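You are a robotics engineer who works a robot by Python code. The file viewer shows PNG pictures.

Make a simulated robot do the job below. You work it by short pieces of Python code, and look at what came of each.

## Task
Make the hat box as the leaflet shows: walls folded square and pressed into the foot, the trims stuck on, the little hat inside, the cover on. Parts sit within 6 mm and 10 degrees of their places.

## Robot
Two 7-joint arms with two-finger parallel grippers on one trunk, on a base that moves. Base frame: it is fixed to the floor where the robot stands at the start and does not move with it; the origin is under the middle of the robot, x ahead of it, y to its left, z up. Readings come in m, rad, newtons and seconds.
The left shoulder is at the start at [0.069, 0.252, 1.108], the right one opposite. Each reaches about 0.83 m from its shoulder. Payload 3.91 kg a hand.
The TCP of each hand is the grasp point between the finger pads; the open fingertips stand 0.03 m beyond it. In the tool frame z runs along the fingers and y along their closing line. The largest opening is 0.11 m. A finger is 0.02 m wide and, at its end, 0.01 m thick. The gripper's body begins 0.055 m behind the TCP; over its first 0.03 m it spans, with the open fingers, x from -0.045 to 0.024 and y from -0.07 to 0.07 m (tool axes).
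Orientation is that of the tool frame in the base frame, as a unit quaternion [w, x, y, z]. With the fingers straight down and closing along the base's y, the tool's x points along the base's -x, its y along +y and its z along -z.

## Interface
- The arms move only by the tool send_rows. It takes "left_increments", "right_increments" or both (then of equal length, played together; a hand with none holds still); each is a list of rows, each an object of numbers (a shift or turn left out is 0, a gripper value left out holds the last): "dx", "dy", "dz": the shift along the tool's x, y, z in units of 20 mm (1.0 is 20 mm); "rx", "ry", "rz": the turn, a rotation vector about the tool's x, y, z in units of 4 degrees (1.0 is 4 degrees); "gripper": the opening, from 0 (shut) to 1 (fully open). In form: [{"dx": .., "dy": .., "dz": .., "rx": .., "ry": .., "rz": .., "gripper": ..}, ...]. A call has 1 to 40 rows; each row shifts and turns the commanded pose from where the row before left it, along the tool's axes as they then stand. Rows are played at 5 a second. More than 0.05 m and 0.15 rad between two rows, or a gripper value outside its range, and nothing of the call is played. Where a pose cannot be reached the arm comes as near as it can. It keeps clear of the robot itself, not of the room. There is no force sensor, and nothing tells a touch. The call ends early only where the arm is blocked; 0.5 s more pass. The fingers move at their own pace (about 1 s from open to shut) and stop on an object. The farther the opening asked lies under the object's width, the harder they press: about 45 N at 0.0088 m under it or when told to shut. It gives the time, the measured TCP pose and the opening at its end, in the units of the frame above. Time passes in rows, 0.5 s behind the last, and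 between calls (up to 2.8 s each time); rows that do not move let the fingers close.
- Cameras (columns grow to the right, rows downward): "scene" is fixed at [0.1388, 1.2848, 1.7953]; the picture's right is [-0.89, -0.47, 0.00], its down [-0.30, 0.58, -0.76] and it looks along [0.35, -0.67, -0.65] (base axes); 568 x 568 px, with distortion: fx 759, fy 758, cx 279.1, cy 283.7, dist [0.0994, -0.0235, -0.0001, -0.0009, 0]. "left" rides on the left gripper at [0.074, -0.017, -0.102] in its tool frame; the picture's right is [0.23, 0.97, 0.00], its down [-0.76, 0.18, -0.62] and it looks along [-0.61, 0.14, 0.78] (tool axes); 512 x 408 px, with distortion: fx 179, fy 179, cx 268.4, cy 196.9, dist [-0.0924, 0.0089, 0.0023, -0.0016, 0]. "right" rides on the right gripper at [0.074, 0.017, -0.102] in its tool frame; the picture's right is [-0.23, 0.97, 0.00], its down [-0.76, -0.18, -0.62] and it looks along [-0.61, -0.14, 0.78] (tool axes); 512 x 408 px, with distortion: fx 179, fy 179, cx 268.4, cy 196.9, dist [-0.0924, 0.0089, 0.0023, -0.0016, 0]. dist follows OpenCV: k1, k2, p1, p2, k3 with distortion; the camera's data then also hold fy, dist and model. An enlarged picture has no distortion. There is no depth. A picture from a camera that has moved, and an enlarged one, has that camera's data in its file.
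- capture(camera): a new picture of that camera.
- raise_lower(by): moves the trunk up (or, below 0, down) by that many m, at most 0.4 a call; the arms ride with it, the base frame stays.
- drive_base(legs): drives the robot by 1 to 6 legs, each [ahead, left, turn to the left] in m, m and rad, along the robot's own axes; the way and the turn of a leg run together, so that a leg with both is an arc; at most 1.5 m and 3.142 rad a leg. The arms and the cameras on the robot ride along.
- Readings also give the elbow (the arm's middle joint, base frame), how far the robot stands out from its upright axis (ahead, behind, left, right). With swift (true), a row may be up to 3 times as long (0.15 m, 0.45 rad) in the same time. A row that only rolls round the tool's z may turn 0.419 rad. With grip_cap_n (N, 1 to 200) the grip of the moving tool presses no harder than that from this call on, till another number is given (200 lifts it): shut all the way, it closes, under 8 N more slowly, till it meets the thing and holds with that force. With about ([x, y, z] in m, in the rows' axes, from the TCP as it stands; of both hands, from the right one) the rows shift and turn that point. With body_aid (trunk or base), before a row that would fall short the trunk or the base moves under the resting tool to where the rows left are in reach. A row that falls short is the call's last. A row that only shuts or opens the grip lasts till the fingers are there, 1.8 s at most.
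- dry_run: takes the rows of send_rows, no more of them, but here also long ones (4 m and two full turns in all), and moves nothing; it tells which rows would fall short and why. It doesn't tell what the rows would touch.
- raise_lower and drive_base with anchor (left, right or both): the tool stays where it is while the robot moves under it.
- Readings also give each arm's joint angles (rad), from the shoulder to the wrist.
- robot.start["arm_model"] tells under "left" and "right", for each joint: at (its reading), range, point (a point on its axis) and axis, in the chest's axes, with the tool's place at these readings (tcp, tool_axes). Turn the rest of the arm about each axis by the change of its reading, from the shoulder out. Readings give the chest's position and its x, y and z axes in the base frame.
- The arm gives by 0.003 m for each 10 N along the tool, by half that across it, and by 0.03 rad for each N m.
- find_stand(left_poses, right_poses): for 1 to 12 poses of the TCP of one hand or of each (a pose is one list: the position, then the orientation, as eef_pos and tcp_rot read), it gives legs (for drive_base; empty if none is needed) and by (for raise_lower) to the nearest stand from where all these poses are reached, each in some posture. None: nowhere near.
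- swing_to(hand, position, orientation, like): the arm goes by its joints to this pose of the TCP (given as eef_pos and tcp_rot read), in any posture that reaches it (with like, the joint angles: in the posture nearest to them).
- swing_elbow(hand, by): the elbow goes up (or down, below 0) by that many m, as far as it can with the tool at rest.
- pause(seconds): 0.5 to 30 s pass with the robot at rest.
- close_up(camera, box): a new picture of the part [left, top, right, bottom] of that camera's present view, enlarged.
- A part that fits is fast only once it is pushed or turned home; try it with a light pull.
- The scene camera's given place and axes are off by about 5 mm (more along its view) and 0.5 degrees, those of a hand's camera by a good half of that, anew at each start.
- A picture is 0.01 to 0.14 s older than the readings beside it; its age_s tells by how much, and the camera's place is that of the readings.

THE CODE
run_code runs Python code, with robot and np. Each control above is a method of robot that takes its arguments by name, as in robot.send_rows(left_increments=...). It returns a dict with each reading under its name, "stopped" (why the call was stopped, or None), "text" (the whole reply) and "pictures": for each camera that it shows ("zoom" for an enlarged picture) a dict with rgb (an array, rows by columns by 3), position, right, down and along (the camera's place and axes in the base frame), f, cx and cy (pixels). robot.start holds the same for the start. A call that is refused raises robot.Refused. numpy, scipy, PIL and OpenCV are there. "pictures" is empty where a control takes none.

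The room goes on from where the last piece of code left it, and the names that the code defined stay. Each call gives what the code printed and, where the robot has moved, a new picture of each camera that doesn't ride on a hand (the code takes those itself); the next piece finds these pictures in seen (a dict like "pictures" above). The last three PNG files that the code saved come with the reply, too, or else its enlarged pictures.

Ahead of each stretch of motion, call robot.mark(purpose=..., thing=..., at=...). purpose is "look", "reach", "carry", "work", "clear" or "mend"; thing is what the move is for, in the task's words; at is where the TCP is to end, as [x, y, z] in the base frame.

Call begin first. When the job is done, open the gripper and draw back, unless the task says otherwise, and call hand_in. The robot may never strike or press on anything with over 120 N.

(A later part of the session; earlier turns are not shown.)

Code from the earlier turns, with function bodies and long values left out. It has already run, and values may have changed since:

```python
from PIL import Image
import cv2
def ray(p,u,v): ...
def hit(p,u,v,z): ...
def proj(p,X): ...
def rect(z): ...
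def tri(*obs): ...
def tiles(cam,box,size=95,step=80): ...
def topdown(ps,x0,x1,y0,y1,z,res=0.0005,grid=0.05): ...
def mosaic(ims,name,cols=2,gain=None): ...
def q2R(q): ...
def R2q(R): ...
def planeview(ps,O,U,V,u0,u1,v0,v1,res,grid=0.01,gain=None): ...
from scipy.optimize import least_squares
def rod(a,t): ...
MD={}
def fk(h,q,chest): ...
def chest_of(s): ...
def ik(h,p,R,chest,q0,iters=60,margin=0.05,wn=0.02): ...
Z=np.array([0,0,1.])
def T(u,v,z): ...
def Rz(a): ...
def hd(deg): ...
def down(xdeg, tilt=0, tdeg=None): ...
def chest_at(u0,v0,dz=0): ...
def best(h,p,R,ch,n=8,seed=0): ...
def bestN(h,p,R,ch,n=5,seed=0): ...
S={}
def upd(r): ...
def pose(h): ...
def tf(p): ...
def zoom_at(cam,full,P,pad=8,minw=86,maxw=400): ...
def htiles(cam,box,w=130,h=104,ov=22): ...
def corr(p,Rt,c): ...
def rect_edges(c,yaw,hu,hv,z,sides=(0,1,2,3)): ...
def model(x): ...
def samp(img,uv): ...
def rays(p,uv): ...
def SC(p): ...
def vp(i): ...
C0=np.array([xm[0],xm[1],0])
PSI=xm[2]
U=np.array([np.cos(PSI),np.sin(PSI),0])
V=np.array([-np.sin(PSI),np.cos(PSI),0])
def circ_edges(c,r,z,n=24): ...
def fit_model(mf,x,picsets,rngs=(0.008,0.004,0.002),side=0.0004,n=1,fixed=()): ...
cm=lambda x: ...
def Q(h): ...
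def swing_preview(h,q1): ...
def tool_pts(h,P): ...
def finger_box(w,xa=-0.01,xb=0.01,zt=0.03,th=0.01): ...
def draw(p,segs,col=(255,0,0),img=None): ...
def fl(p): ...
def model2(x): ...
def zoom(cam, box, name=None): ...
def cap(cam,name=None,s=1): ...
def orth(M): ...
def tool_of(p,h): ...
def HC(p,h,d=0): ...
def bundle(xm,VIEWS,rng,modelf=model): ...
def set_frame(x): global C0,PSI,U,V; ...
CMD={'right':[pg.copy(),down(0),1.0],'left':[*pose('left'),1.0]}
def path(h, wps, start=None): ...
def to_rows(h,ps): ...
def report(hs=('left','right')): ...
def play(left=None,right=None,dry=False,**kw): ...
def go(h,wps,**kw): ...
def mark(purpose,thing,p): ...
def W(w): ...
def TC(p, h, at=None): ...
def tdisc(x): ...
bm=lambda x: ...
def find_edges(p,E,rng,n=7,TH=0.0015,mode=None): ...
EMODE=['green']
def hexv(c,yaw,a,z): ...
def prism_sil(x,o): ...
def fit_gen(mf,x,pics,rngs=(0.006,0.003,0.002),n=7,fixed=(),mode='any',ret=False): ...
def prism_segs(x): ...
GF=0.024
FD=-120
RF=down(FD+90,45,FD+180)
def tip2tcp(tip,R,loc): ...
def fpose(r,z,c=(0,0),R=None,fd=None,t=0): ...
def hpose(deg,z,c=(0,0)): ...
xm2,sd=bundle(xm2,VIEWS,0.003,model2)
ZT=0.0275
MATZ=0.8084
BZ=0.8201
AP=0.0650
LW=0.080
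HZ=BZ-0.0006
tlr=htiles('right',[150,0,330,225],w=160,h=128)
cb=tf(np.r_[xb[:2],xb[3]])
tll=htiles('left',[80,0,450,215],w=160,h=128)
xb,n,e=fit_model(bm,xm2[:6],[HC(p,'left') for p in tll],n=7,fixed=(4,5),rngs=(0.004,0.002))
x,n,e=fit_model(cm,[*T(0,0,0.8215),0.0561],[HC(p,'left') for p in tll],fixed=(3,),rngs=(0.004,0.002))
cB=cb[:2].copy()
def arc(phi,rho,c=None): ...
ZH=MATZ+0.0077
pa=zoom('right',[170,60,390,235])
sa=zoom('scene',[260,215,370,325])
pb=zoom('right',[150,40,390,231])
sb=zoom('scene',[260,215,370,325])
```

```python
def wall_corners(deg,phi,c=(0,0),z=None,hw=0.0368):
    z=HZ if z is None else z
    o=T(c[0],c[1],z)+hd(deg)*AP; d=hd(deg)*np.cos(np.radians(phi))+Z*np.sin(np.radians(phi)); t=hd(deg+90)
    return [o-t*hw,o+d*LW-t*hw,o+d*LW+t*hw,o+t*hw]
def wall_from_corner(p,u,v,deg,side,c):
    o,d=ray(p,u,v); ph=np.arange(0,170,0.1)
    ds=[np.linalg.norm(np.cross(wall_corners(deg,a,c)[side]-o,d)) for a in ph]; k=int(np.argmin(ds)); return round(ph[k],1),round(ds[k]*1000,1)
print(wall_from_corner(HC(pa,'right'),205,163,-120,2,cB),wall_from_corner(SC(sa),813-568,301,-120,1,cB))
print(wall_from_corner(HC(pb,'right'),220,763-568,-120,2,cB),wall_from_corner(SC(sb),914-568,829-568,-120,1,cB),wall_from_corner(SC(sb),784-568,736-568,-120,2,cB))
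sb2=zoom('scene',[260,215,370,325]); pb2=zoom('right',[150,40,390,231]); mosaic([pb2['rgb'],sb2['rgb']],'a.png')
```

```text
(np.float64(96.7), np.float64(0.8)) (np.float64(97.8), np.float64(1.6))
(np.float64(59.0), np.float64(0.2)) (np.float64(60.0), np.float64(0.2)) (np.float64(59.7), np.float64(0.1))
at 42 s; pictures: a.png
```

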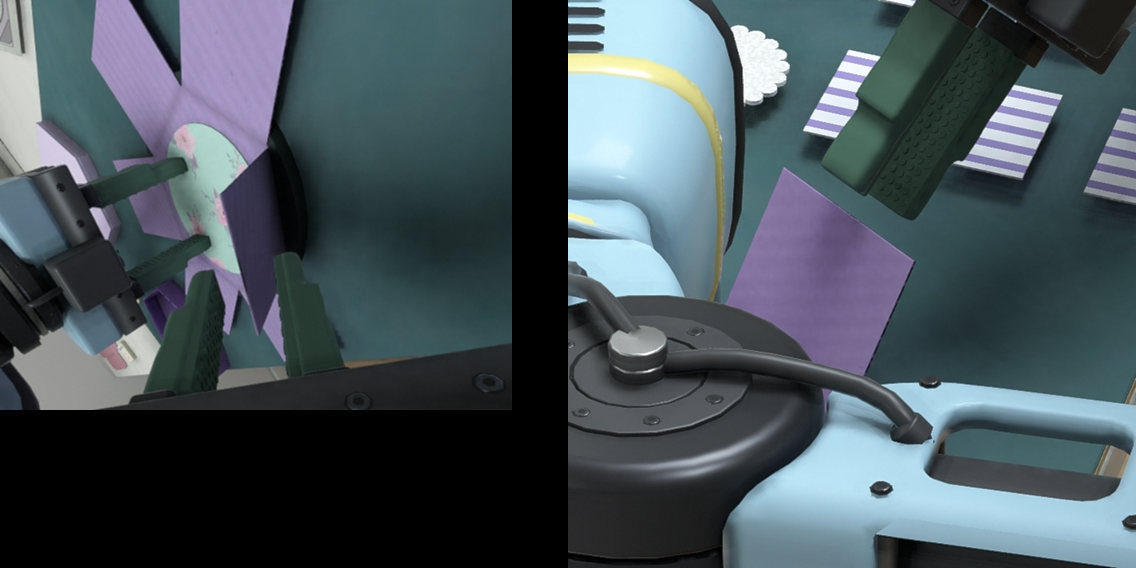

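```python
def hand_boxes(h,w):
    B=[]
    for s in(-1,1):
        for th,z0_,z1_,hx in((0.0095,0.0,ZT,0.0097),(0.0145,-0.043,0.0,0.0097),(0.019,-0.055,-0.043,0.0135)):
            ys=sorted([s*w/2,s*(w/2+th)]); B.append(([-hx,ys[0],z0_],[hx,ys[1],z1_]))
    B+=[([-0.024,-0.058,-0.105],[0.024,0.058,-0.055]),([-0.045,-0.022,-0.1],[-0.024,0.022,-0.056]),([-0.036,-0.036,-0.16],[0.036,0.036,-0.105]),([-0.045,-0.045,-0.235],[0.045,0.045,-0.16])]
    cy=0.017 if h=='right' else -0.017
    B+=[([0.06,cy-0.02,-0.135],[0.10,cy+0.02,-0.095]),([0.03,cy-0.015,-0.135],[0.06,cy+0.015,-0.11])]
    return np.array(B)
def box_pts(B,st=0.005):
    out=[]
    for lo,hi in B:
        g=np.stack(np.meshgrid(*[np.linspace(a,b,max(2,int((b-a)/st)+1)) for a,b in zip(lo,hi)],indexing='ij'),-1).reshape(-1,3)
        out.append(g[(np.isclose(g,lo)|np.isclose(g,hi)).any(1)])
    return np.vstack(out)
def dist_pts_hand(P,h,st):
    q=(P-st[0])@st[1]; B=hand_boxes(h,st[2]*0.1101)
    d=np.maximum(B[None,:,0]-q[:,None],q[:,None]-B[None,:,1]); return (np.linalg.norm(np.maximum(d,0),axis=2)+np.minimum(d.max(2),0)).min()
def hand_pts(h,st,s=0.005): return st[0]+box_pts(hand_boxes(h,st[2]*0.1101),s)@st[1].T
def hh_dist(l,r): return min(dist_pts_hand(hand_pts('right',r),'left',l),dist_pts_hand(hand_pts('left',l),'right',r))
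def fst(r,z,tilt=45,g=GF,c=None):
    c=cB if c is None else c; R=down(FD+90,tilt,FD+180)
    return (tip2tcp(T(c[0],c[1],z)+hd(FD)*r,R,[0,g/2,ZT]),R,W(g))
def ast(phi,rho,tilt=45,g=GF,c=None): return fst(AP+rho*np.cos(np.radians(phi)),HZ+rho*np.sin(np.radians(phi)),tilt,g,c)
HOFF=0.040; HG=0.03
hold=(hpose(60,0.849),down(60),W(HG))
for tilt,g in((45,0.024),(45,0.015),(55,0.015),(65,0.015),(65,0.024)):
    print(tilt,g,[round(hh_dist(hold,ast(ph,0.070,tilt,g))*1000,1) for ph in(100,110,120,130,140,150)])
pl_=path('left',[(CMD['left'][0]+0.008*Z,None,None,2),(hpose(60,0.853),down(60),W(HG),3),(hpose(60,0.846),None,None,3)])
pr_=path('right',[(None,None,None,5),(*ast(52,0.070),3),(*ast(80,0.069,48,0.02),4),(*ast(105,0.070,55,0.016),4),(*ast(130,0.070,55,0.016),5)])
play(left=pl_,right=pr_,dry=True)
```

```text
45 0.024 [np.float64(25.7), np.float64(14.0), np.float64(3.1), np.float64(0.8), np.float64(0.2), np.float64(-2.1)]
45 0.015 [np.float64(32.1), np.float64(20.5), np.float64(11.9), np.float64(9.8), np.float64(6.5), np.float64(6.9)]
55 0.015 [np.float64(35.4), np.float64(23.6), np.float64(13.4), np.float64(11.1), np.float64(13.2), np.float64(12.4)]
65 0.015 [np.float64(39.1), np.float64(27.3), np.float64(16.4), np.float64(11.5), np.float64(15.6), np.float64(18.1)]
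65 0.024 [np.float64(35.3), np.float64(23.5), np.float64(12.4), np.float64(2.9), np.float64(6.6), np.float64(10.4)]
dry: every row is in reach
at 42 s; pictures: scene
```

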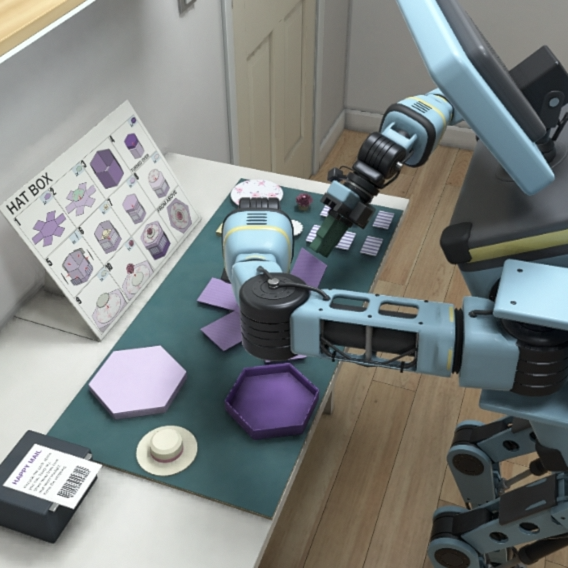

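```python
GF=0.016
def fold_tail(top,c=None):
    return [(*ast(80,0.069,49,GF,c),3),(*ast(105,0.070,55,GF,c),3),(*ast(top,0.070,55,GF,c),4),(None,None,None,1)]
def fold_exit(c=None):
    return [(*ast(108,0.073,55,GF,c),3),(*ast(88,0.078,52,GF,c),2),(*fst(0.11,0.893,47,GF,c),3)]
pr_=path('right',[(None,None,None,5),(*ast(52,0.070,45,0.02),3)]+fold_tail(128))
mark('work','wall',pr_[-1][0])
r=play(left=pl_,right=pr_)
pa=zoom('right',[170,60,390,235]); sa=zoom('left',[130,80,400,295])
mark('clear','wall',fst(0.11,0.893,47)[0])
r=go('right',fold_exit())
pb=zoom('right',[150,40,390,231]); sb=zoom('scene',[260,215,370,325])
def wall_segs(deg,phi,c):
    w=wall_corners(deg,phi,c); return [(w[i],w[(i+1)%4]) for i in range(4)]
mosaic([draw(HC(pa,'right'),wall_segs(-120,128,cB)),sa['rgb'],draw(HC(pb,'right'),wall_segs(-120,90,cB)),draw(SC(sb),wall_segs(-120,90,cB))],'a.png')
```

```text
t 45.9
left at [0.0209 0.0356 0.8517] err mm [0.9 0.9 5.7] rot err deg [-0.1   0.35 -0.06] grip 0.03 q [ 2.01  0.22 -1.72  1.41 -1.61  1.41  2.24]
right at [-0.0214 -0.0405  0.8989] err mm [-0.8 -4.5  1.9] rot err deg [-0.13 -0.12 -0.18] grip 0.016 q [ 1.68  0.8  -1.46  2.1  -2.23  0.64  1.99]
t 47.9
right at [-0.0631 -0.1111  0.9171] err mm [-0.1 -1.7 -0.5] rot err deg [ 0.07  0.27 -0.17] grip 0.0156 q [ 1.77  1.03 -1.48  2.29 -2.02  0.75  1.88]
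at 48 s; pictures: scene, a.png
```

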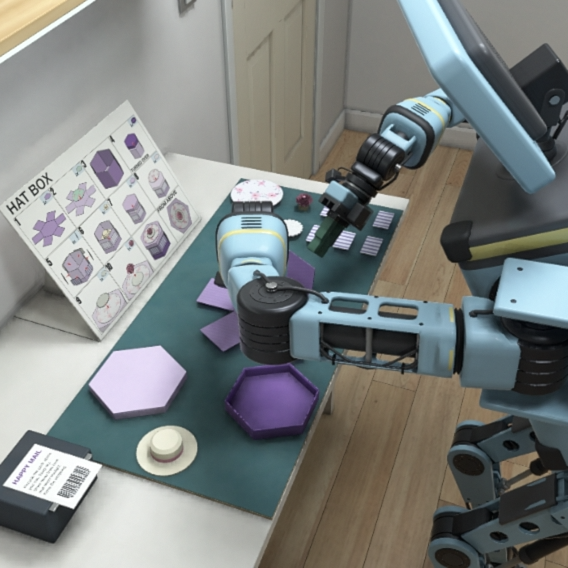

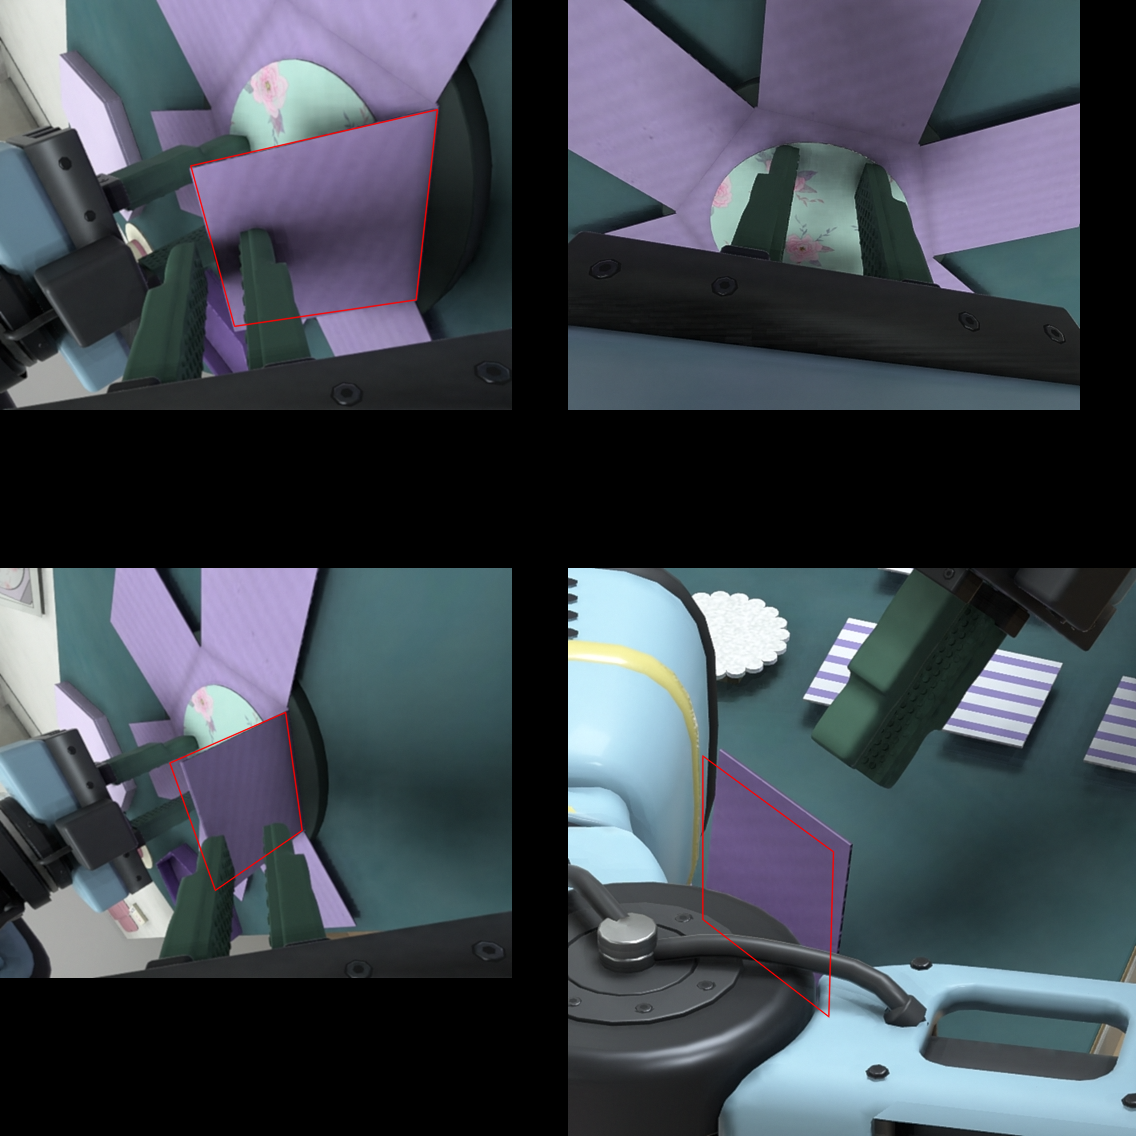

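```python
def wall_model(deg,hw=0.0368):
    def mf(x,o):
        w=wall_corners(deg+np.degrees(x[4]),np.degrees(x[0]),x[1:3],x[3]); c=np.mean(w,0); E=[]
        for i in range(3):
            a,b=w[i],w[i+1]; n=(a+b)/2-c; E.append((a,b,n/np.linalg.norm(n)))
        return E
    return mf
for p,g in ((HC(pa,'right'),127),(HC(pb,'right'),83),(SC(sb),83)):
    x,n,e=fit_gen(wall_model(-120),[np.radians(g),*cB,HZ,0],[p],rngs=(0.004,0.002),fixed=(1,2,3,4)); print(np.degrees(x[0]),n,e)
print(wall_from_corner(SC(sb),850-568,845-568,-120,1,cB),wall_from_corner(SC(sb),720-568,750-568,-120,2,cB),wall_from_corner(HC(pa,'right'),193,168,-120,2,cB))
pc=zoom('right',[200,60,320,156]); Image.fromarray(pc['rgb']).resize((1024,820),Image.LANCZOS).save('a.png')
```

```text
125.74686678237649 18 0.15
83.03518525314296 15 0.53
84.74049376677192 18 0.23
(np.float64(84.4), np.float64(0.6)) (np.float64(84.2), np.float64(0.9)) (np.float64(126.8), np.float64(1.1))
at 48 s; pictures: a.png
```

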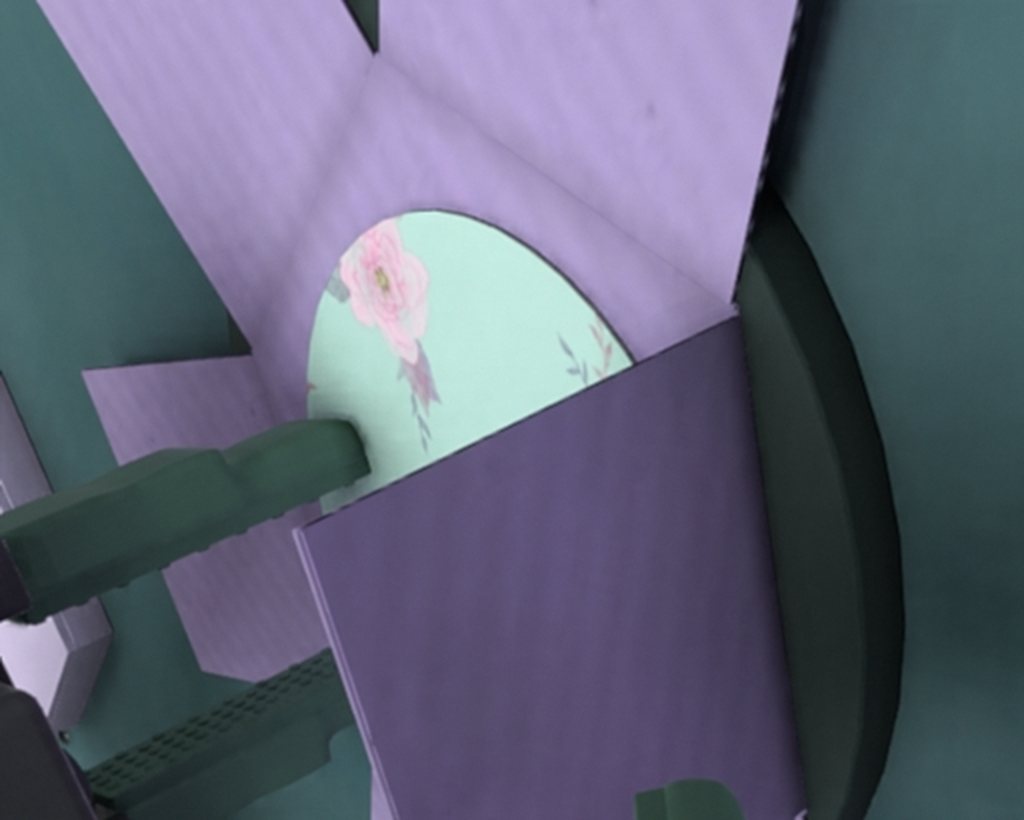

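```python
pr_=path('right',[(*ast(76,0.0755,50),3),(*ast(105,0.071,55),3),(*ast(134,0.070,55),4),(None,None,None,1)])
mark('work','wall',pr_[-1][0])
r=play(right=pr_)
pa=zoom('right',[170,60,390,235])
mark('clear','wall',fst(0.11,0.893,47)[0])
r=go('right',fold_exit())
pb=zoom('right',[150,40,390,231]); sb=zoom('scene',[260,215,370,325])
for p,g in ((HC(pa,'right'),132),(HC(pb,'right'),89),(SC(sb),89)):
    x,n,e=fit_gen(wall_model(-120),[np.radians(g),*cB,HZ,0],[p],rngs=(0.004,0.002),fixed=(1,2,3,4)); print(np.degrees(x[0]),n,e)
mosaic([draw(HC(pa,'right'),wall_segs(-120,132,cB)),draw(HC(pb,'right'),wall_segs(-120,90,cB)),draw(SC(sb),wall_segs(-120,90,cB))],'a.png')
```

```text
t 50.3
right at [-0.0192 -0.0318  0.9032] err mm [-2.6 -2.6  7.7] rot err deg [ 0.16  0.05 -0.24] grip 0.0231 q [ 1.69  0.78 -1.46  2.09 -2.24  0.65  2.  ]
t 52.1
right at [-0.0625 -0.1086  0.916 ] err mm [ 0.4  0.9 -1.6] rot err deg [ 0.08 -0.07  0.23] grip 0.0155 q [ 1.79  1.03 -1.49  2.28 -2.02  0.74  1.89]
127.87130536318237 11 0.39
92.44777644265716 16 0.27
88.0685485793983 6 0.77
at 52 s; pictures: scene, a.png
```

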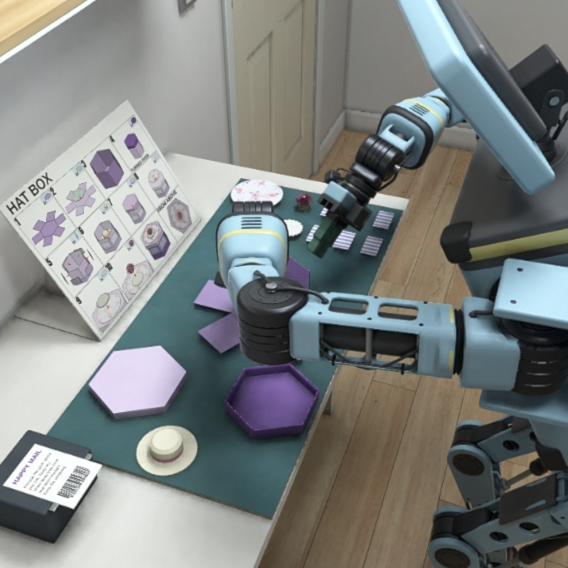

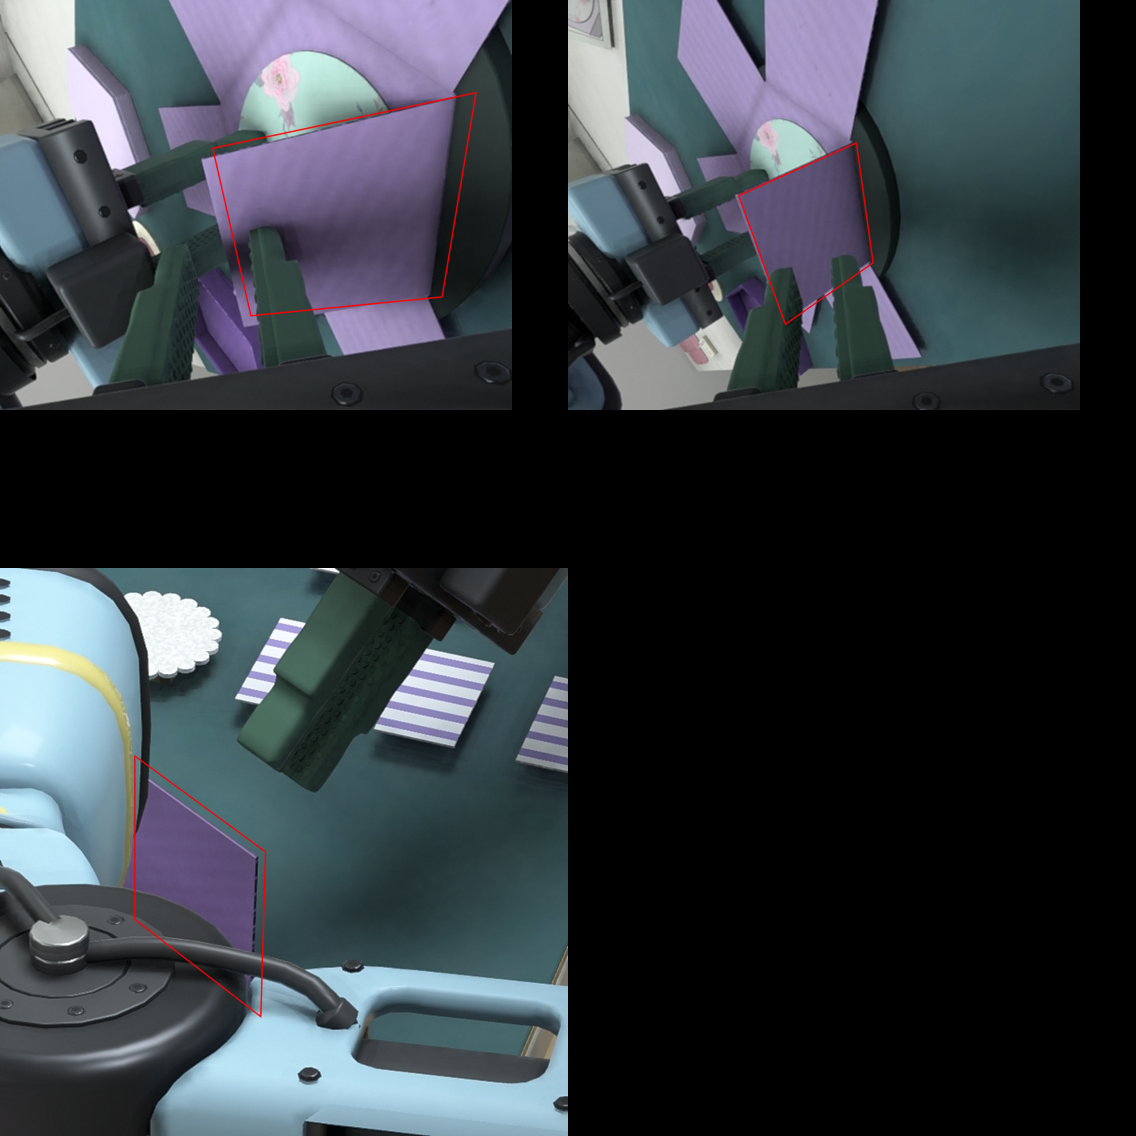

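```python
def blank_model(phis):
    def mf(x,o):
        E=[]
        for k,ph in enumerate(phis):
            if ph is None: continue
            w=wall_corners(60*k+np.degrees(x[2]),ph,x[:2],x[3]); c=np.mean(w,0)
            for i in range(3):
                a,b=w[i],w[i+1]; n=(a+b)/2-c; E.append((a,b,n/np.linalg.norm(n)))
        return E
    return mf
tlr=htiles('right',[150,0,360,225],w=160,h=128); tll=htiles('left',[80,0,450,215],w=160,h=128)
PH=[0,0,0,0,None,0]
for nm,ps_ in(('R',[TC(p,'right') for p in tlr]),('L',[HC(p,'left') for p in tll])):
    x,n,e=fit_gen(blank_model(PH),[*cB,0,BZ],ps_,rngs=(0.01,0.005,0.002),mode='red'); print(nm,x[:2],np.degrees(x[2]),x[3],n,e)
    if nm=='R': xR=x
sb=zoom('scene',[260,215,370,325]); pb=zoom('right',[150,40,390,231])
def blank_segs(x,phis): return sum([wall_segs(60*k+np.degrees(x[2]),ph,x[:2]) for k,ph in enumerate(phis)],[])
print(wall_from_corner(SC(sb),257,857-568,-120+np.degrees(xR[2]),1,xR[:2]))
pl2=cap('left')
mosaic([draw(TC(pb,'right'),blank_segs(xR,[0,0,0,0,90,0])),draw(SC(sb),blank_segs(xR,[0,0,0,0,90,0])),pl2['rgb'],zoom('scene',[180,250,300,370])['rgb']],'a.png'); report(['left'])
```

```text
R [0.0005 0.0019] 0.8793570673490594 0.8200892410933415 131 0.13
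L [0.0015 0.0054] 0.3736488298438018 0.8205467141589752 91 0.05
(np.float64(90.9), np.float64(0.5))
left at [0.0201 0.0355 0.8506] err mm [0.1 0.8 4.6] rot err deg [-0.06  0.1   0.1 ] grip 0.03 q [ 2.02  0.22 -1.72  1.42 -1.6   1.41  2.24]
at 52 s; pictures: a.png
```

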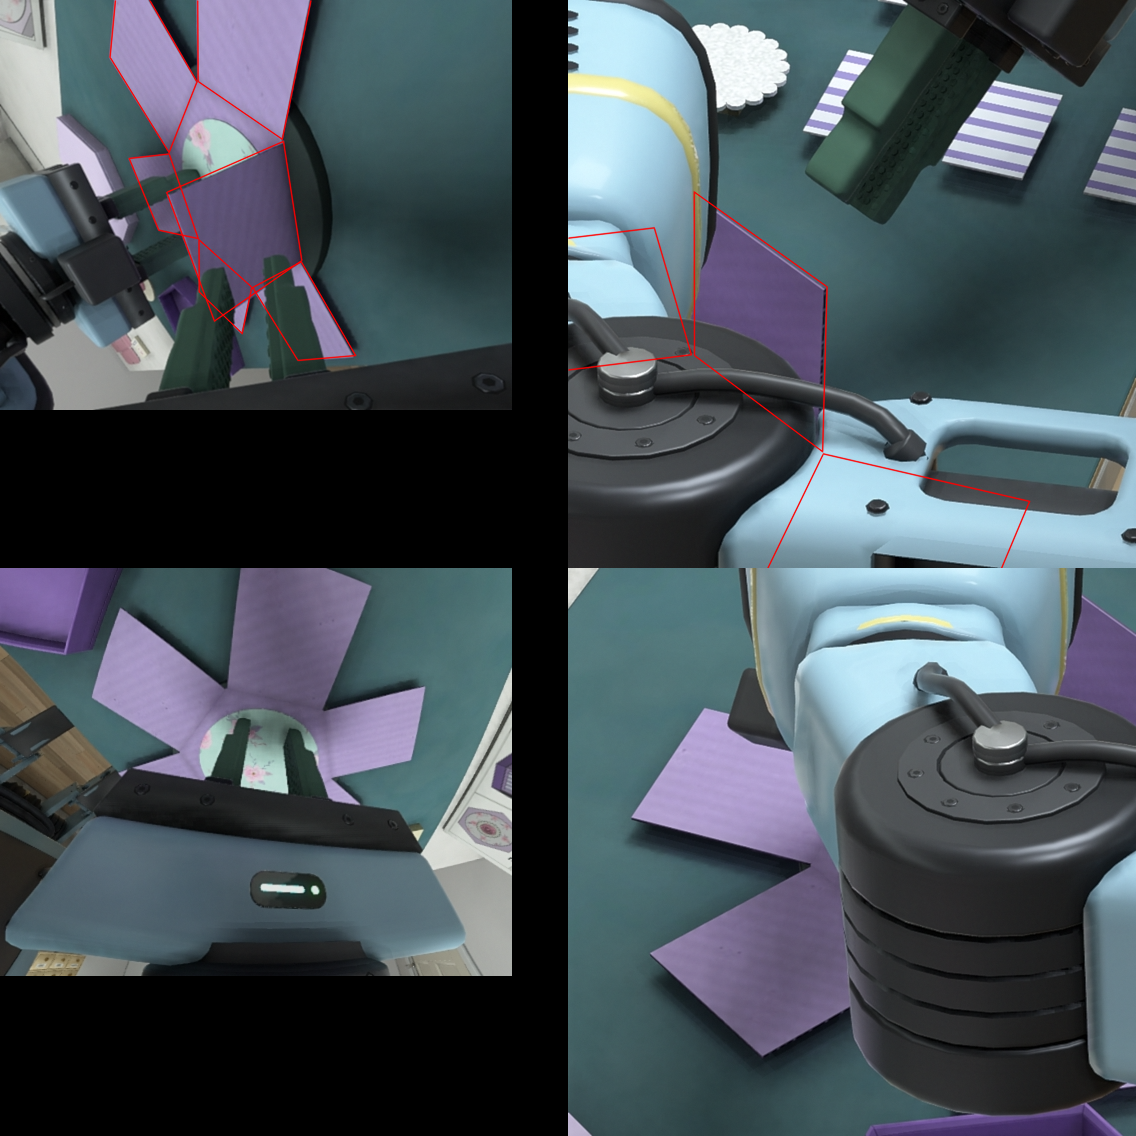

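```python
def blank_model2(ks,flat):
    # x = cu,cv,yaw,z, then angles (rad) of walls ks
    def mf(x,o):
        ph=[None]*6
        for k in flat: ph[k]=0
        for i,k in enumerate(ks): ph[k]=np.degrees(x[4+i])
        return blank_model(ph)(x,o)
    return mf
p=HC(pa,'right')
# hand-picked corners in the picture of the deepest bend
obs=[((203,160),4,2),((454,97),4,3),((434,297),4,0),((245,326),4,1)]
def res(x):
    out=[]
    for uv,k,i in obs:
        w=wall_corners(60*k+np.degrees(x[2]),np.degrees(x[4]),x[:2],x[3]); out+=list(proj(p,w[i])[0]-uv)
    return out
s=least_squares(res,[0,0,0,HZ,2.2]); print(s.x[:2],np.degrees(s.x[2]),s.x[3],np.degrees(s.x[4]),s.fun.round(1))
pt,Rt=tool_of(pa,'right'); tip=pt+Rt@np.array([0,0.0115,ZT]); d=tip-T(s.x[0],s.x[1],s.x[3])-hd(-120)*AP
print('tip polar',np.hypot(d@hd(-120),d[2]),np.degrees(np.arctan2(d[2],d@hd(-120))))
print('hands apart',hh_dist((np.array(S['left_eef_pos']),CMD['left'][1],W(HG)),(pt,Rt,W(0.023))))
im=draw(p,wall_segs(-120+np.degrees(s.x[2]),np.degrees(s.x[4]),s.x[:2]))
Image.fromarray((255*(im/255.)**0.7).astype(np.uint8)).resize((1280,1025),Image.LANCZOS).save('a.png')
```

```text
[-0.0015  0.0038] 2.1479788533608266 0.8203328311969815 128.1918049269978 [-1.   0.2  0.4  0.2 -0.3 -0.3  1.1 -0.3]
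tip polar 0.07000769263697076 124.83929341292858
hands apart 0.0015470321388875163
at 52 s; pictures: a.png
```

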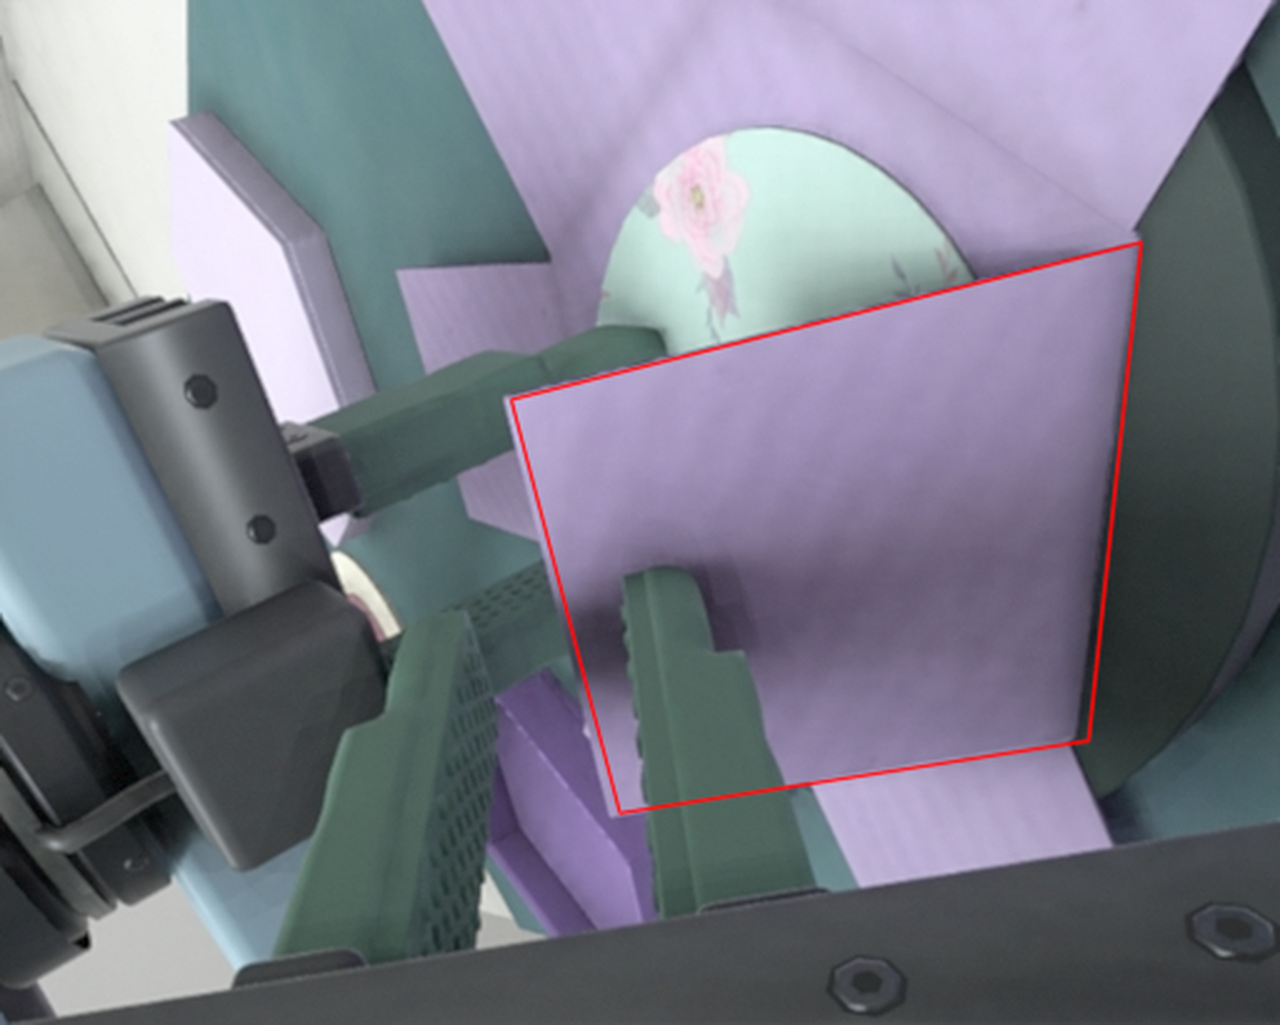

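```python
def disc_sil(x,o): return circ_edges(x[:2],x[3],x[2],48)
for nm,ps_ in(('R',[TC(p,'right') for p in tlr]),('L',[HC(p,'left') for p in tll])):
    xb_,n,e=fit_gen(blank_model(PH),[*cB,0,BZ],ps_,rngs=(0.01,0.005,0.002),mode='red')
    x,n,e=fit_gen(disc_sil,[*T(xb_[0],xb_[1],xb_[3]+0.001),0.0561],ps_,rngs=(0.008,0.004,0.002),n=1,mode='green',fixed=(2,3)); print(nm,'blank',xb_,'liner',tf(x[:3]),n,e)
mosaic([zoom('left',[190,130,340,250])['rgb'],zoom('right',[200,70,330,174])['rgb']],'a.png',gain=0.8)
```

```text
R blank [0.0005 0.0019 0.0153 0.8201] liner [-0.0007  0.0029  0.8211] 27 0.08
L blank [0.0015 0.0054 0.0065 0.8205] liner [0.0012 0.0062 0.8215] 32 0.12
at 52 s; pictures: a.png
```

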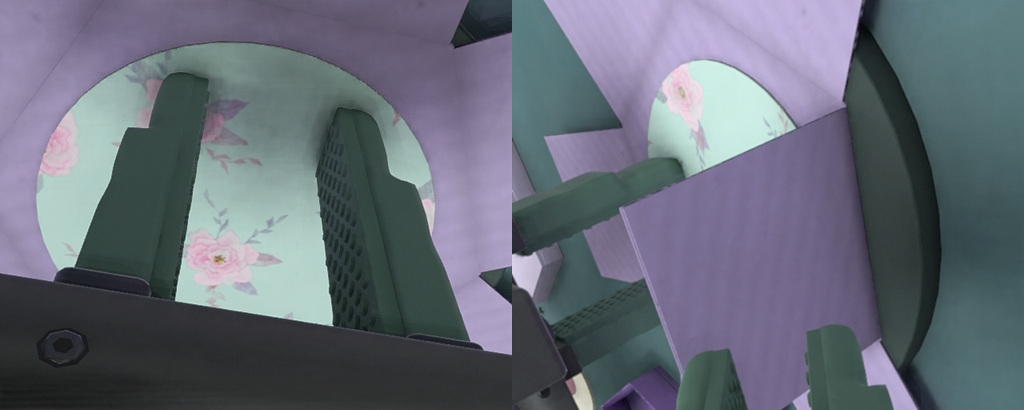

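```python
def hturn(d0,d1,z,n,c=(0,0),g=None):
    s=np.linspace(0,1,n+1)[1:]; s=0.5*s+0.5*(3*s**2-2*s**3)
    return [(hpose(d0+(d1-d0)*k,z,c),down(d0+(d1-d0)*k),W(HG) if g is None else g) for k in s]
pl_=path('left',[(hpose(60,0.8485),None,None,1)])+hturn(60,40,0.8485,4)
mark('work','blank',hpose(0,0.8485))
r=play(left=pl_)
tlr=htiles('right',[150,0,360,225],w=160,h=128); tll=htiles('left',[80,0,450,215],w=160,h=128)
for nm,ps_ in(('R',[TC(p,'right') for p in tlr]),('L',[HC(p,'left') for p in tll])):
    x,n,e=fit_gen(blank_model(PH),[0.002,0.003,np.radians(-19.3),BZ],ps_,rngs=(0.012,0.005,0.002),mode='red'); print(nm,x[:2],np.degrees(x[2]),x[3],n,e)
mosaic([draw(HC(zoom('left',[60,0,460,319]),'left'),blank_segs(x,[0,0,0,0,90,0])),zoom('right',[150,20,390,211])['rgb']],'a.png')
```

```text
t 53.6
left at [0.0295 0.0258 0.8517] err mm [-1.1  0.1  3.2] rot err deg [-0.05  0.1  -0.12] grip 0.03 q [ 2.01  0.18 -1.71  1.34 -1.6   1.41  1.86]
R [0.0054 0.0014] -13.010075817732263 0.8216707347938268 15 0.27
Traceback (most recent call last):
  File "code45", line 9, in <module>
    x,n,e=fit_gen(blank_model(PH),[0.002,0.003,np.radians(-19.3),BZ],ps_,rngs=(0.012,0.005,0.002),mode='red'); print(nm,x[:2],np.degrees(x[2]),x[3],n,e)
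          ~~~~~~~^^^^^^^^^^^^^^^^^^^^^^^^^^^^^^^^^^^^^^^^^^^^^^^^^^^^^^^^^^^^^^^^^^^^^^^^^^^^^^^^^^^^^^^^^^^^
  File "code28", line 23, in fit_gen
    s=least_squares(res,x[fr],loss='cauchy',x_scale=1e-3); x[fr]=s.x
  File "code28", line 22, in res
    return np.concatenate(out)
           ~~~~~~~~~~~~~~^^^^^
ValueError: need at least one array to concatenate
at 54 s; pictures: scene, 260_zoom.png, 261_zoom.png, 262_zoom.png
```

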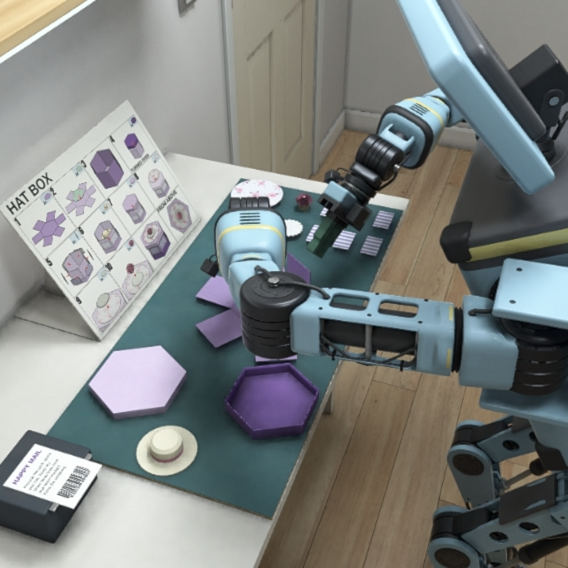

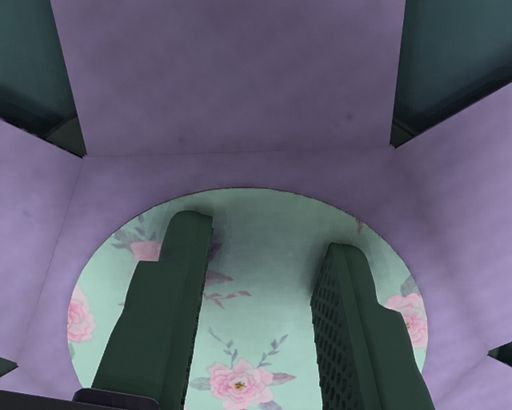

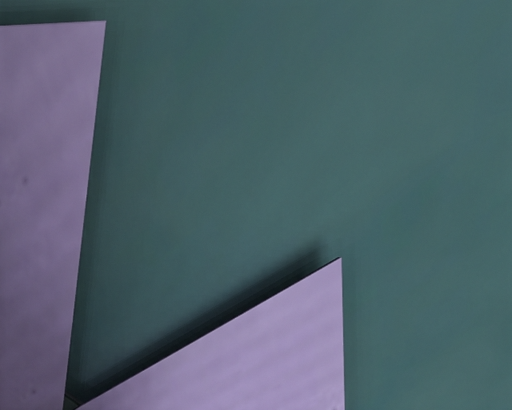

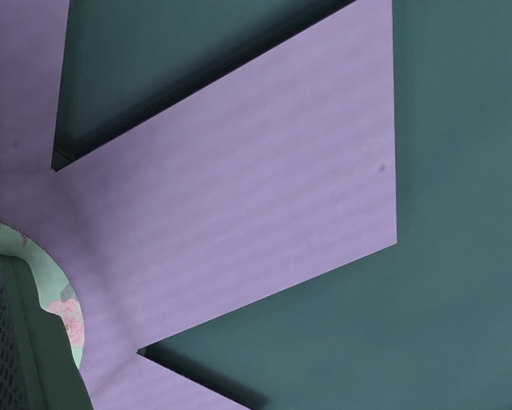

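```python
pls=[HC(p,'left') for p in tll]; prs=[TC(p,'right') for p in tlr]
def blank_search(pics,phis,c0=(0,0),y0=0,dc=0.02,dy=30):
    # coarse search on a top-down red-channel map
    res=0.001; xs=np.arange(-0.18,0.18,res); UU,VV=np.meshgrid(xs,xs,indexing='ij'); Pw=C0+UU.ravel()[:,None]*U+VV.ravel()[:,None]*V+BZ*Z
    acc=np.zeros(UU.shape); wt=np.zeros(UU.shape)
    for p in pics:
        uv=proj(p,Pw).astype(np.float32); u=uv[:,0].reshape(UU.shape); v=uv[:,1].reshape(UU.shape); h_,w_=p['rgb'].shape[:2]
        m=(u>2)&(u<w_-3)&(v>2)&(v<h_-3)&(((Pw-p['position'])@p['along'])>0).reshape(UU.shape)
        im=cv2.remap(p['rgb'],u,v,cv2.INTER_LINEAR).astype(float)
        pur=(im[...,0]>im[...,1]+8)&(im[...,2]>im[...,1]+15)&(im[...,0]>80); grn=(im[...,1]>im[...,0]+15)&(im[...,2]>im[...,0]+15)
        acc+=m*(pur*1.0-grn*1.0); wt+=m
    M=(acc/np.maximum(wt,1)).astype(np.float32); k=int(dc/res); Mp=np.pad(M,k); best=None
    for y in np.arange(y0-dy,y0+dy+0.1,1.0):
        Tm=np.zeros(M.shape,np.float32)
        for i,ph in enumerate(phis):
            if ph!=0: continue
            w=tf(np.array(wall_corners(60*i+y,0,c0)))[:,:2]; cv2.fillPoly(Tm,[np.round((w[:,::-1]+0.18)/res).astype(np.int32)],1)
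        sc=cv2.matchTemplate(Mp,Tm,cv2.TM_CCORR); j=np.unravel_index(np.argmax(sc),sc.shape)
        if best is None or sc[j]>best[0]: best=(sc[j],c0[0]+(j[0]-k)*res,c0[1]+(j[1]-k)*res,y)
    return best[1:]
for nm,ps_ in(('R',prs),('L',pls),('both',prs+pls)):
    g0=blank_search(ps_,PH); print(g0)
    x,n,e=fit_gen(blank_model(PH),[g0[0],g0[1],np.radians(g0[2]),BZ],ps_,rngs=(0.006,0.003,0.002),mode='red'); print(nm,x[:2],np.degrees(x[2]),x[3],n,e)
mosaic([draw(HC(zoom('left',[60,0,460,319]),'left'),blank_segs(x,[0,0,0,0,90,0])),draw(TC(zoom('right',[150,20,390,211]),'right'),blank_segs(x,[0,0,0,0,90,0])),zoom('right',[230,60,340,170])['rgb'],zoom('scene',[225,320,320,415])['rgb']],'a.png',gain=0.7)
```

```text
(np.float64(0.003), np.float64(0.0), np.float64(-4.0))
R [ 0.0027 -0.0023] -4.4793384887915835 0.8222523709792733 111 0.16
(np.float64(0.003), np.float64(-0.001), np.float64(-5.0))
L [0.0038 0.0002] -4.9929107917683275 0.8218739459405341 100 0.07
(np.float64(0.003), np.float64(0.0), np.float64(-5.0))
both [0.0036 0.0002] -5.061233387072608 0.8216299161184756 190 0.13
at 54 s; pictures: a.png
```

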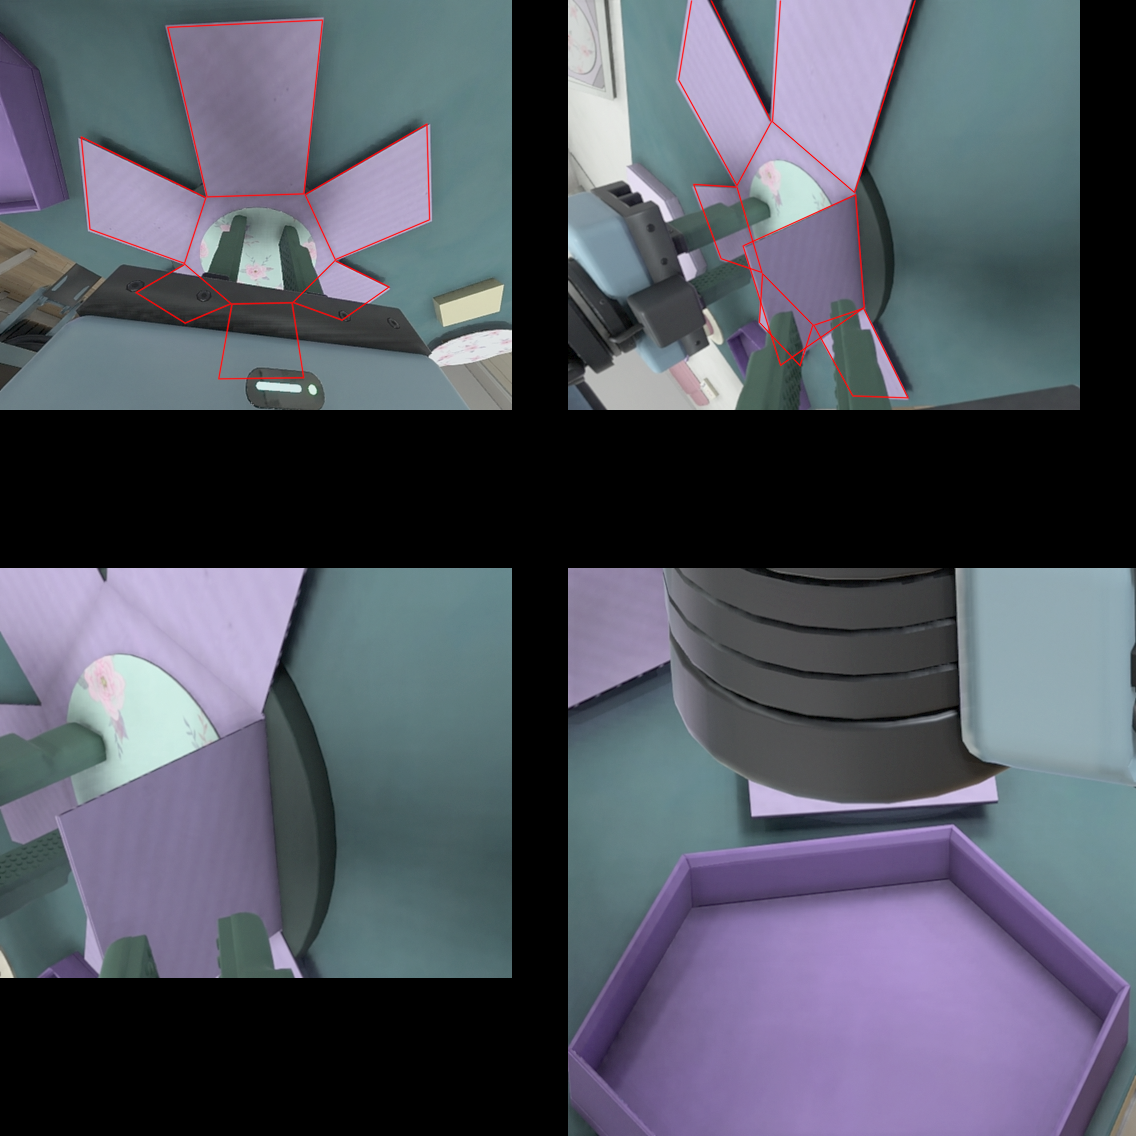

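```python
cB=np.array([0.0032,-0.001]); YB=-4.8
def fst(r,z,tilt=45,g=None,c=None,skew=0):
    g=GF if g is None else g; c=cB if c is None else c; R=down(FD+skew+90,tilt,FD+skew+180)
    return (tip2tcp(T(c[0],c[1],z)+hd(FD)*r,R,[0,g/2,ZT]),R,W(g))
def ast(phi,rho,tilt=45,g=None,c=None,skew=0): return fst(AP+rho*np.cos(np.radians(phi)),HZ+rho*np.sin(np.radians(phi)),tilt,g,c,skew)
def ikpath(h,sts,q=None):
    q=Q(h) if q is None else q; ch=chest_of(S); out=[]
    for st in sts:
        q,e,er,pts=ik(h,st[0],st[1],ch,q); mg=np.minimum(q-MD[h]['rng'][:,0],MD[h]['rng'][:,1]-q)
        out.append((round(e*1000,1),round(np.degrees(er),1),round(mg.min(),2),int(mg.argmin()),q.round(2),tf(pts[3]).round(2),tf(pts[5]).round(2)))
    return out
for FD,sk,hh_ in((-65,0,90),(-65,-15,90),(175,0,-5),(175,20,5)):
    sts=[fst(0.15,ZH,skew=sk),ast(60,0.07,skew=sk),ast(124,0.07,55,skew=sk)]
    print('FD',FD,sk)
    for o in ikpath('right',sts): print('  ',*o)
    hold=(T(cB[0],cB[1],0.851)+hd(FD+180)*0.04,down(hh_),W(HG))
    print('   hold',*ikpath('left',[hold])[0],'apart',[round(hh_dist(hold,ast(ph,0.07,55,skew=sk))*1000,1) for ph in(110,118,124)])
    play(right=path('right',[(*fst(0.15,0.9,skew=sk),16),(*sts[0],5),(*ast(60,0.07,skew=sk),5),(*sts[2],5)]),left=path('left',[(*hold,16)]),dry=True)
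```

```text
FD -65 0
   0.0 0.0 0.57 5 [ 1.78  0.52 -1.45  0.97 -0.98  1.44 -0.1 ] [-0.15 -0.38  1.03] [ 0.13 -0.27  0.98]
   0.0 0.0 0.62 5 [ 1.86  0.55 -1.44  1.21 -0.97  1.39  0.13] [-0.15 -0.39  1.06] [ 0.11 -0.23  1.04]
   0.0 0.0 0.74 5 [ 1.77  0.5  -1.39  1.28 -0.89  1.27  0.16] [-0.15 -0.38  1.03] [ 0.09 -0.18  1.01]
   hold 0.0 0.0 0.13 6 [ 2.01  0.26 -1.72  1.56 -1.63  1.41  2.88] [-0.12  0.32  1.09] [-0.01  0.04  1.04] apart [np.float64(16.4), np.float64(8.8), np.float64(7.7)]
dry: every row is in reach
FD -65 -15
   0.0 0.0 0.83 5 [ 1.75  0.66 -1.44  1.22 -1.    1.18  0.17] [-0.18 -0.42  1.03] [ 0.09 -0.28  0.98]
   0.0 0.0 0.86 5 [ 1.85  0.67 -1.45  1.42 -1.03  1.14  0.4 ] [-0.17 -0.43  1.06] [ 0.07 -0.24  1.04]
   0.0 0.0 0.99 3 [ 1.75  0.63 -1.41  1.52 -0.98  0.98  0.42] [-0.17 -0.41  1.03] [ 0.04 -0.2   1.01]
   hold 0.0 0.0 0.13 6 [ 2.01  0.26 -1.72  1.56 -1.63  1.41  2.88] [-0.12  0.32  1.09] [-0.01  0.04  1.04] apart [np.float64(15.6), np.float64(8.4), np.float64(7.5)]
dry: every row is in reach
FD 175 0
   27.1 17.5 0.05 4 [ 1.3   0.25 -1.32  2.24 -2.81  1.96  2.95] [-0.21 -0.3   0.89] [-0.24 -0.01  1.01]
   21.1 11.4 0.05 4 [ 1.42  0.25 -1.26  2.24 -2.81  1.96  2.95] [-0.18 -0.3   0.92] [-0.21 -0.01  1.05]
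   15.4 11.5 0.05 4 [ 1.56  0.24 -1.33  2.06 -2.81  1.91  2.95] [-0.15 -0.29  0.96] [-0.17  0.    1.04]
   hold 0.0 0.0 0.47 1 [ 2.    0.07 -1.71  1.18 -1.58  1.42  1.03] [-0.12  0.25  1.09] [ 0.04 -0.    1.04] apart [np.float64(21.4), np.float64(13.4), np.float64(10.6)]
dry: right hand would fall short: row 11, 12, 13, 14, 15, 18, 19, 20 (row 11: joint 6, 7 at its end (1 is at the shoulder); short by 0.004 m and 0.035 rad; another posture of the arm reaches the last pose; with body_aid the robot looks for a place from which the rows are in reach)
FD 175 20
   12.1 8.1 0.05 4 [ 1.42  0.31 -1.49  2.34 -2.81  1.84  2.95] [-0.19 -0.32  0.92] [-0.26 -0.03  1.  ]
   0.0 0.0 0.05 4 [ 1.51  0.31 -1.39  2.34 -2.81  1.87  2.94] [-0.17 -0.32  0.95] [-0.24 -0.03  1.04]
   5.7 4.2 0.05 4 [ 1.66  0.42 -1.49  2.2  -2.81  1.57  2.95] [-0.16 -0.35  0.99] [-0.18 -0.05  1.02]
   hold 0.0 0.0 0.47 1 [ 2.    0.07 -1.71  1.18 -1.58  1.42  1.2 ] [-0.12  0.26  1.09] [ 0.04 -0.    1.04] apart [np.float64(18.8), np.float64(11.1), np.float64(9.3)]
dry: right hand would fall short: row 15, 19, 20 (row 15: joint 6, 7 at its end (1 is at the shoulder); short by 0.005 m and 0.017 rad; another posture of the arm reaches the last pose; with body_aid the robot looks for a place from which the rows are in reach)
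at 54 s; pictures: scene
```

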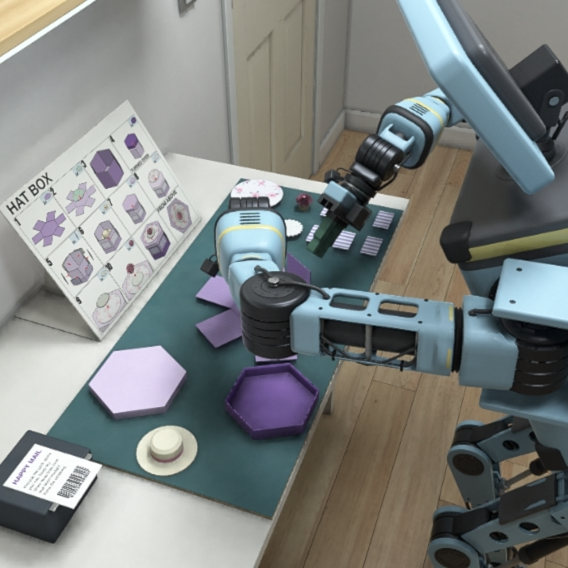

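```python
HG=0.012; HOFF=0.041
def holdst(z,c=None):
    c=cB if c is None else c
    return (T(c[0],c[1],z)+hd(FD+180)*HOFF,down(min(FD+180,91)),W(HG))
FD=-60+YB
pl_=path('left',[(CMD['left'][0]+0.008*Z,None,None,2),(*holdst(0.857),8),(*holdst(0.8465),3)])
pr_=path('right',[(*fst(0.155,0.836),13)])
print(min(hh_dist(a,b_) for a,b_ in zip(pl_,pr_)))
mark('reach','wall flap',pr_[-1][0])
r=play(left=pl_,right=pr_)
def measure_blank(PH,c0,y0,usel=True):
    global tlr,tll
    tlr=htiles('right',[150,0,360,225],w=160,h=128); prs=[TC(p,'right') for p in tlr]
    pls=[]
    if usel: tll=htiles('left',[80,0,450,215],w=190,h=152); pls=[HC(p,'left') for p in tll]
    g0=blank_search(prs+pls,PH,c0,y0,dc=0.012,dy=8); out=None
    for nm,ps_ in(('L',pls),('R',prs)):
        try:
            x,n,e=fit_gen(blank_model([0 if p==0 else None for p in PH]),[g0[0],g0[1],np.radians(g0[2]),BZ],ps_,rngs=(0.005,0.003,0.002),mode='red'); print(nm,x[:2],np.degrees(x[2]).round(2),x[3].round(4),n,e); out=x
        except ValueError: print(nm,'none')
    return out
x=measure_blank(PH,cB,YB)
mosaic([draw(TC(zoom('right',[150,0,420,215]),'right'),blank_segs(x,[0,0,0,0,90,0])),zoom('scene',[200,170,370,340])['rgb']],'a.png')
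```

```text
0.07588534491222755
Traceback (most recent call last):
  File "code48", line 10, in <module>
    r=play(left=pl_,right=pr_)
  File "code22", line 35, in play
    r=upd(robot.send_rows(**{h+'_increments':to_rows(h,x[i:i+40]) for h,x in ps.items()},**kw))
                                             ~~~~~~~^^^^^^^^^^^^^
  File "code22", line 23, in to_rows
    assert np.linalg.norm(d)<2.5 and (np.linalg.norm(r)<2.148 or (np.linalg.norm(r[:2])<1e-6 and np.linalg.norm(d)<1e-6 and abs(r[2])<5.9)),(h,len(rows),np.linalg.norm(d),np.linalg.norm(r))
           ^^^^^^^^^^^^^^^^^^^^^^^^^^^^^^^^^^^^^^^^^^^^^^^^^^^^^^^^^^^^^^^^^^^^^^^^^^^^^^^^^^^^^^^^^^^^^^^^^^^^^^^^^^^^^^^^^^^^^^^^^^^^^^^^
AssertionError: ('left', 5, np.float64(0.4230532203331152), np.float64(2.3408203079864687))
at 54 s; pictures: none, as the robot has not moved
```

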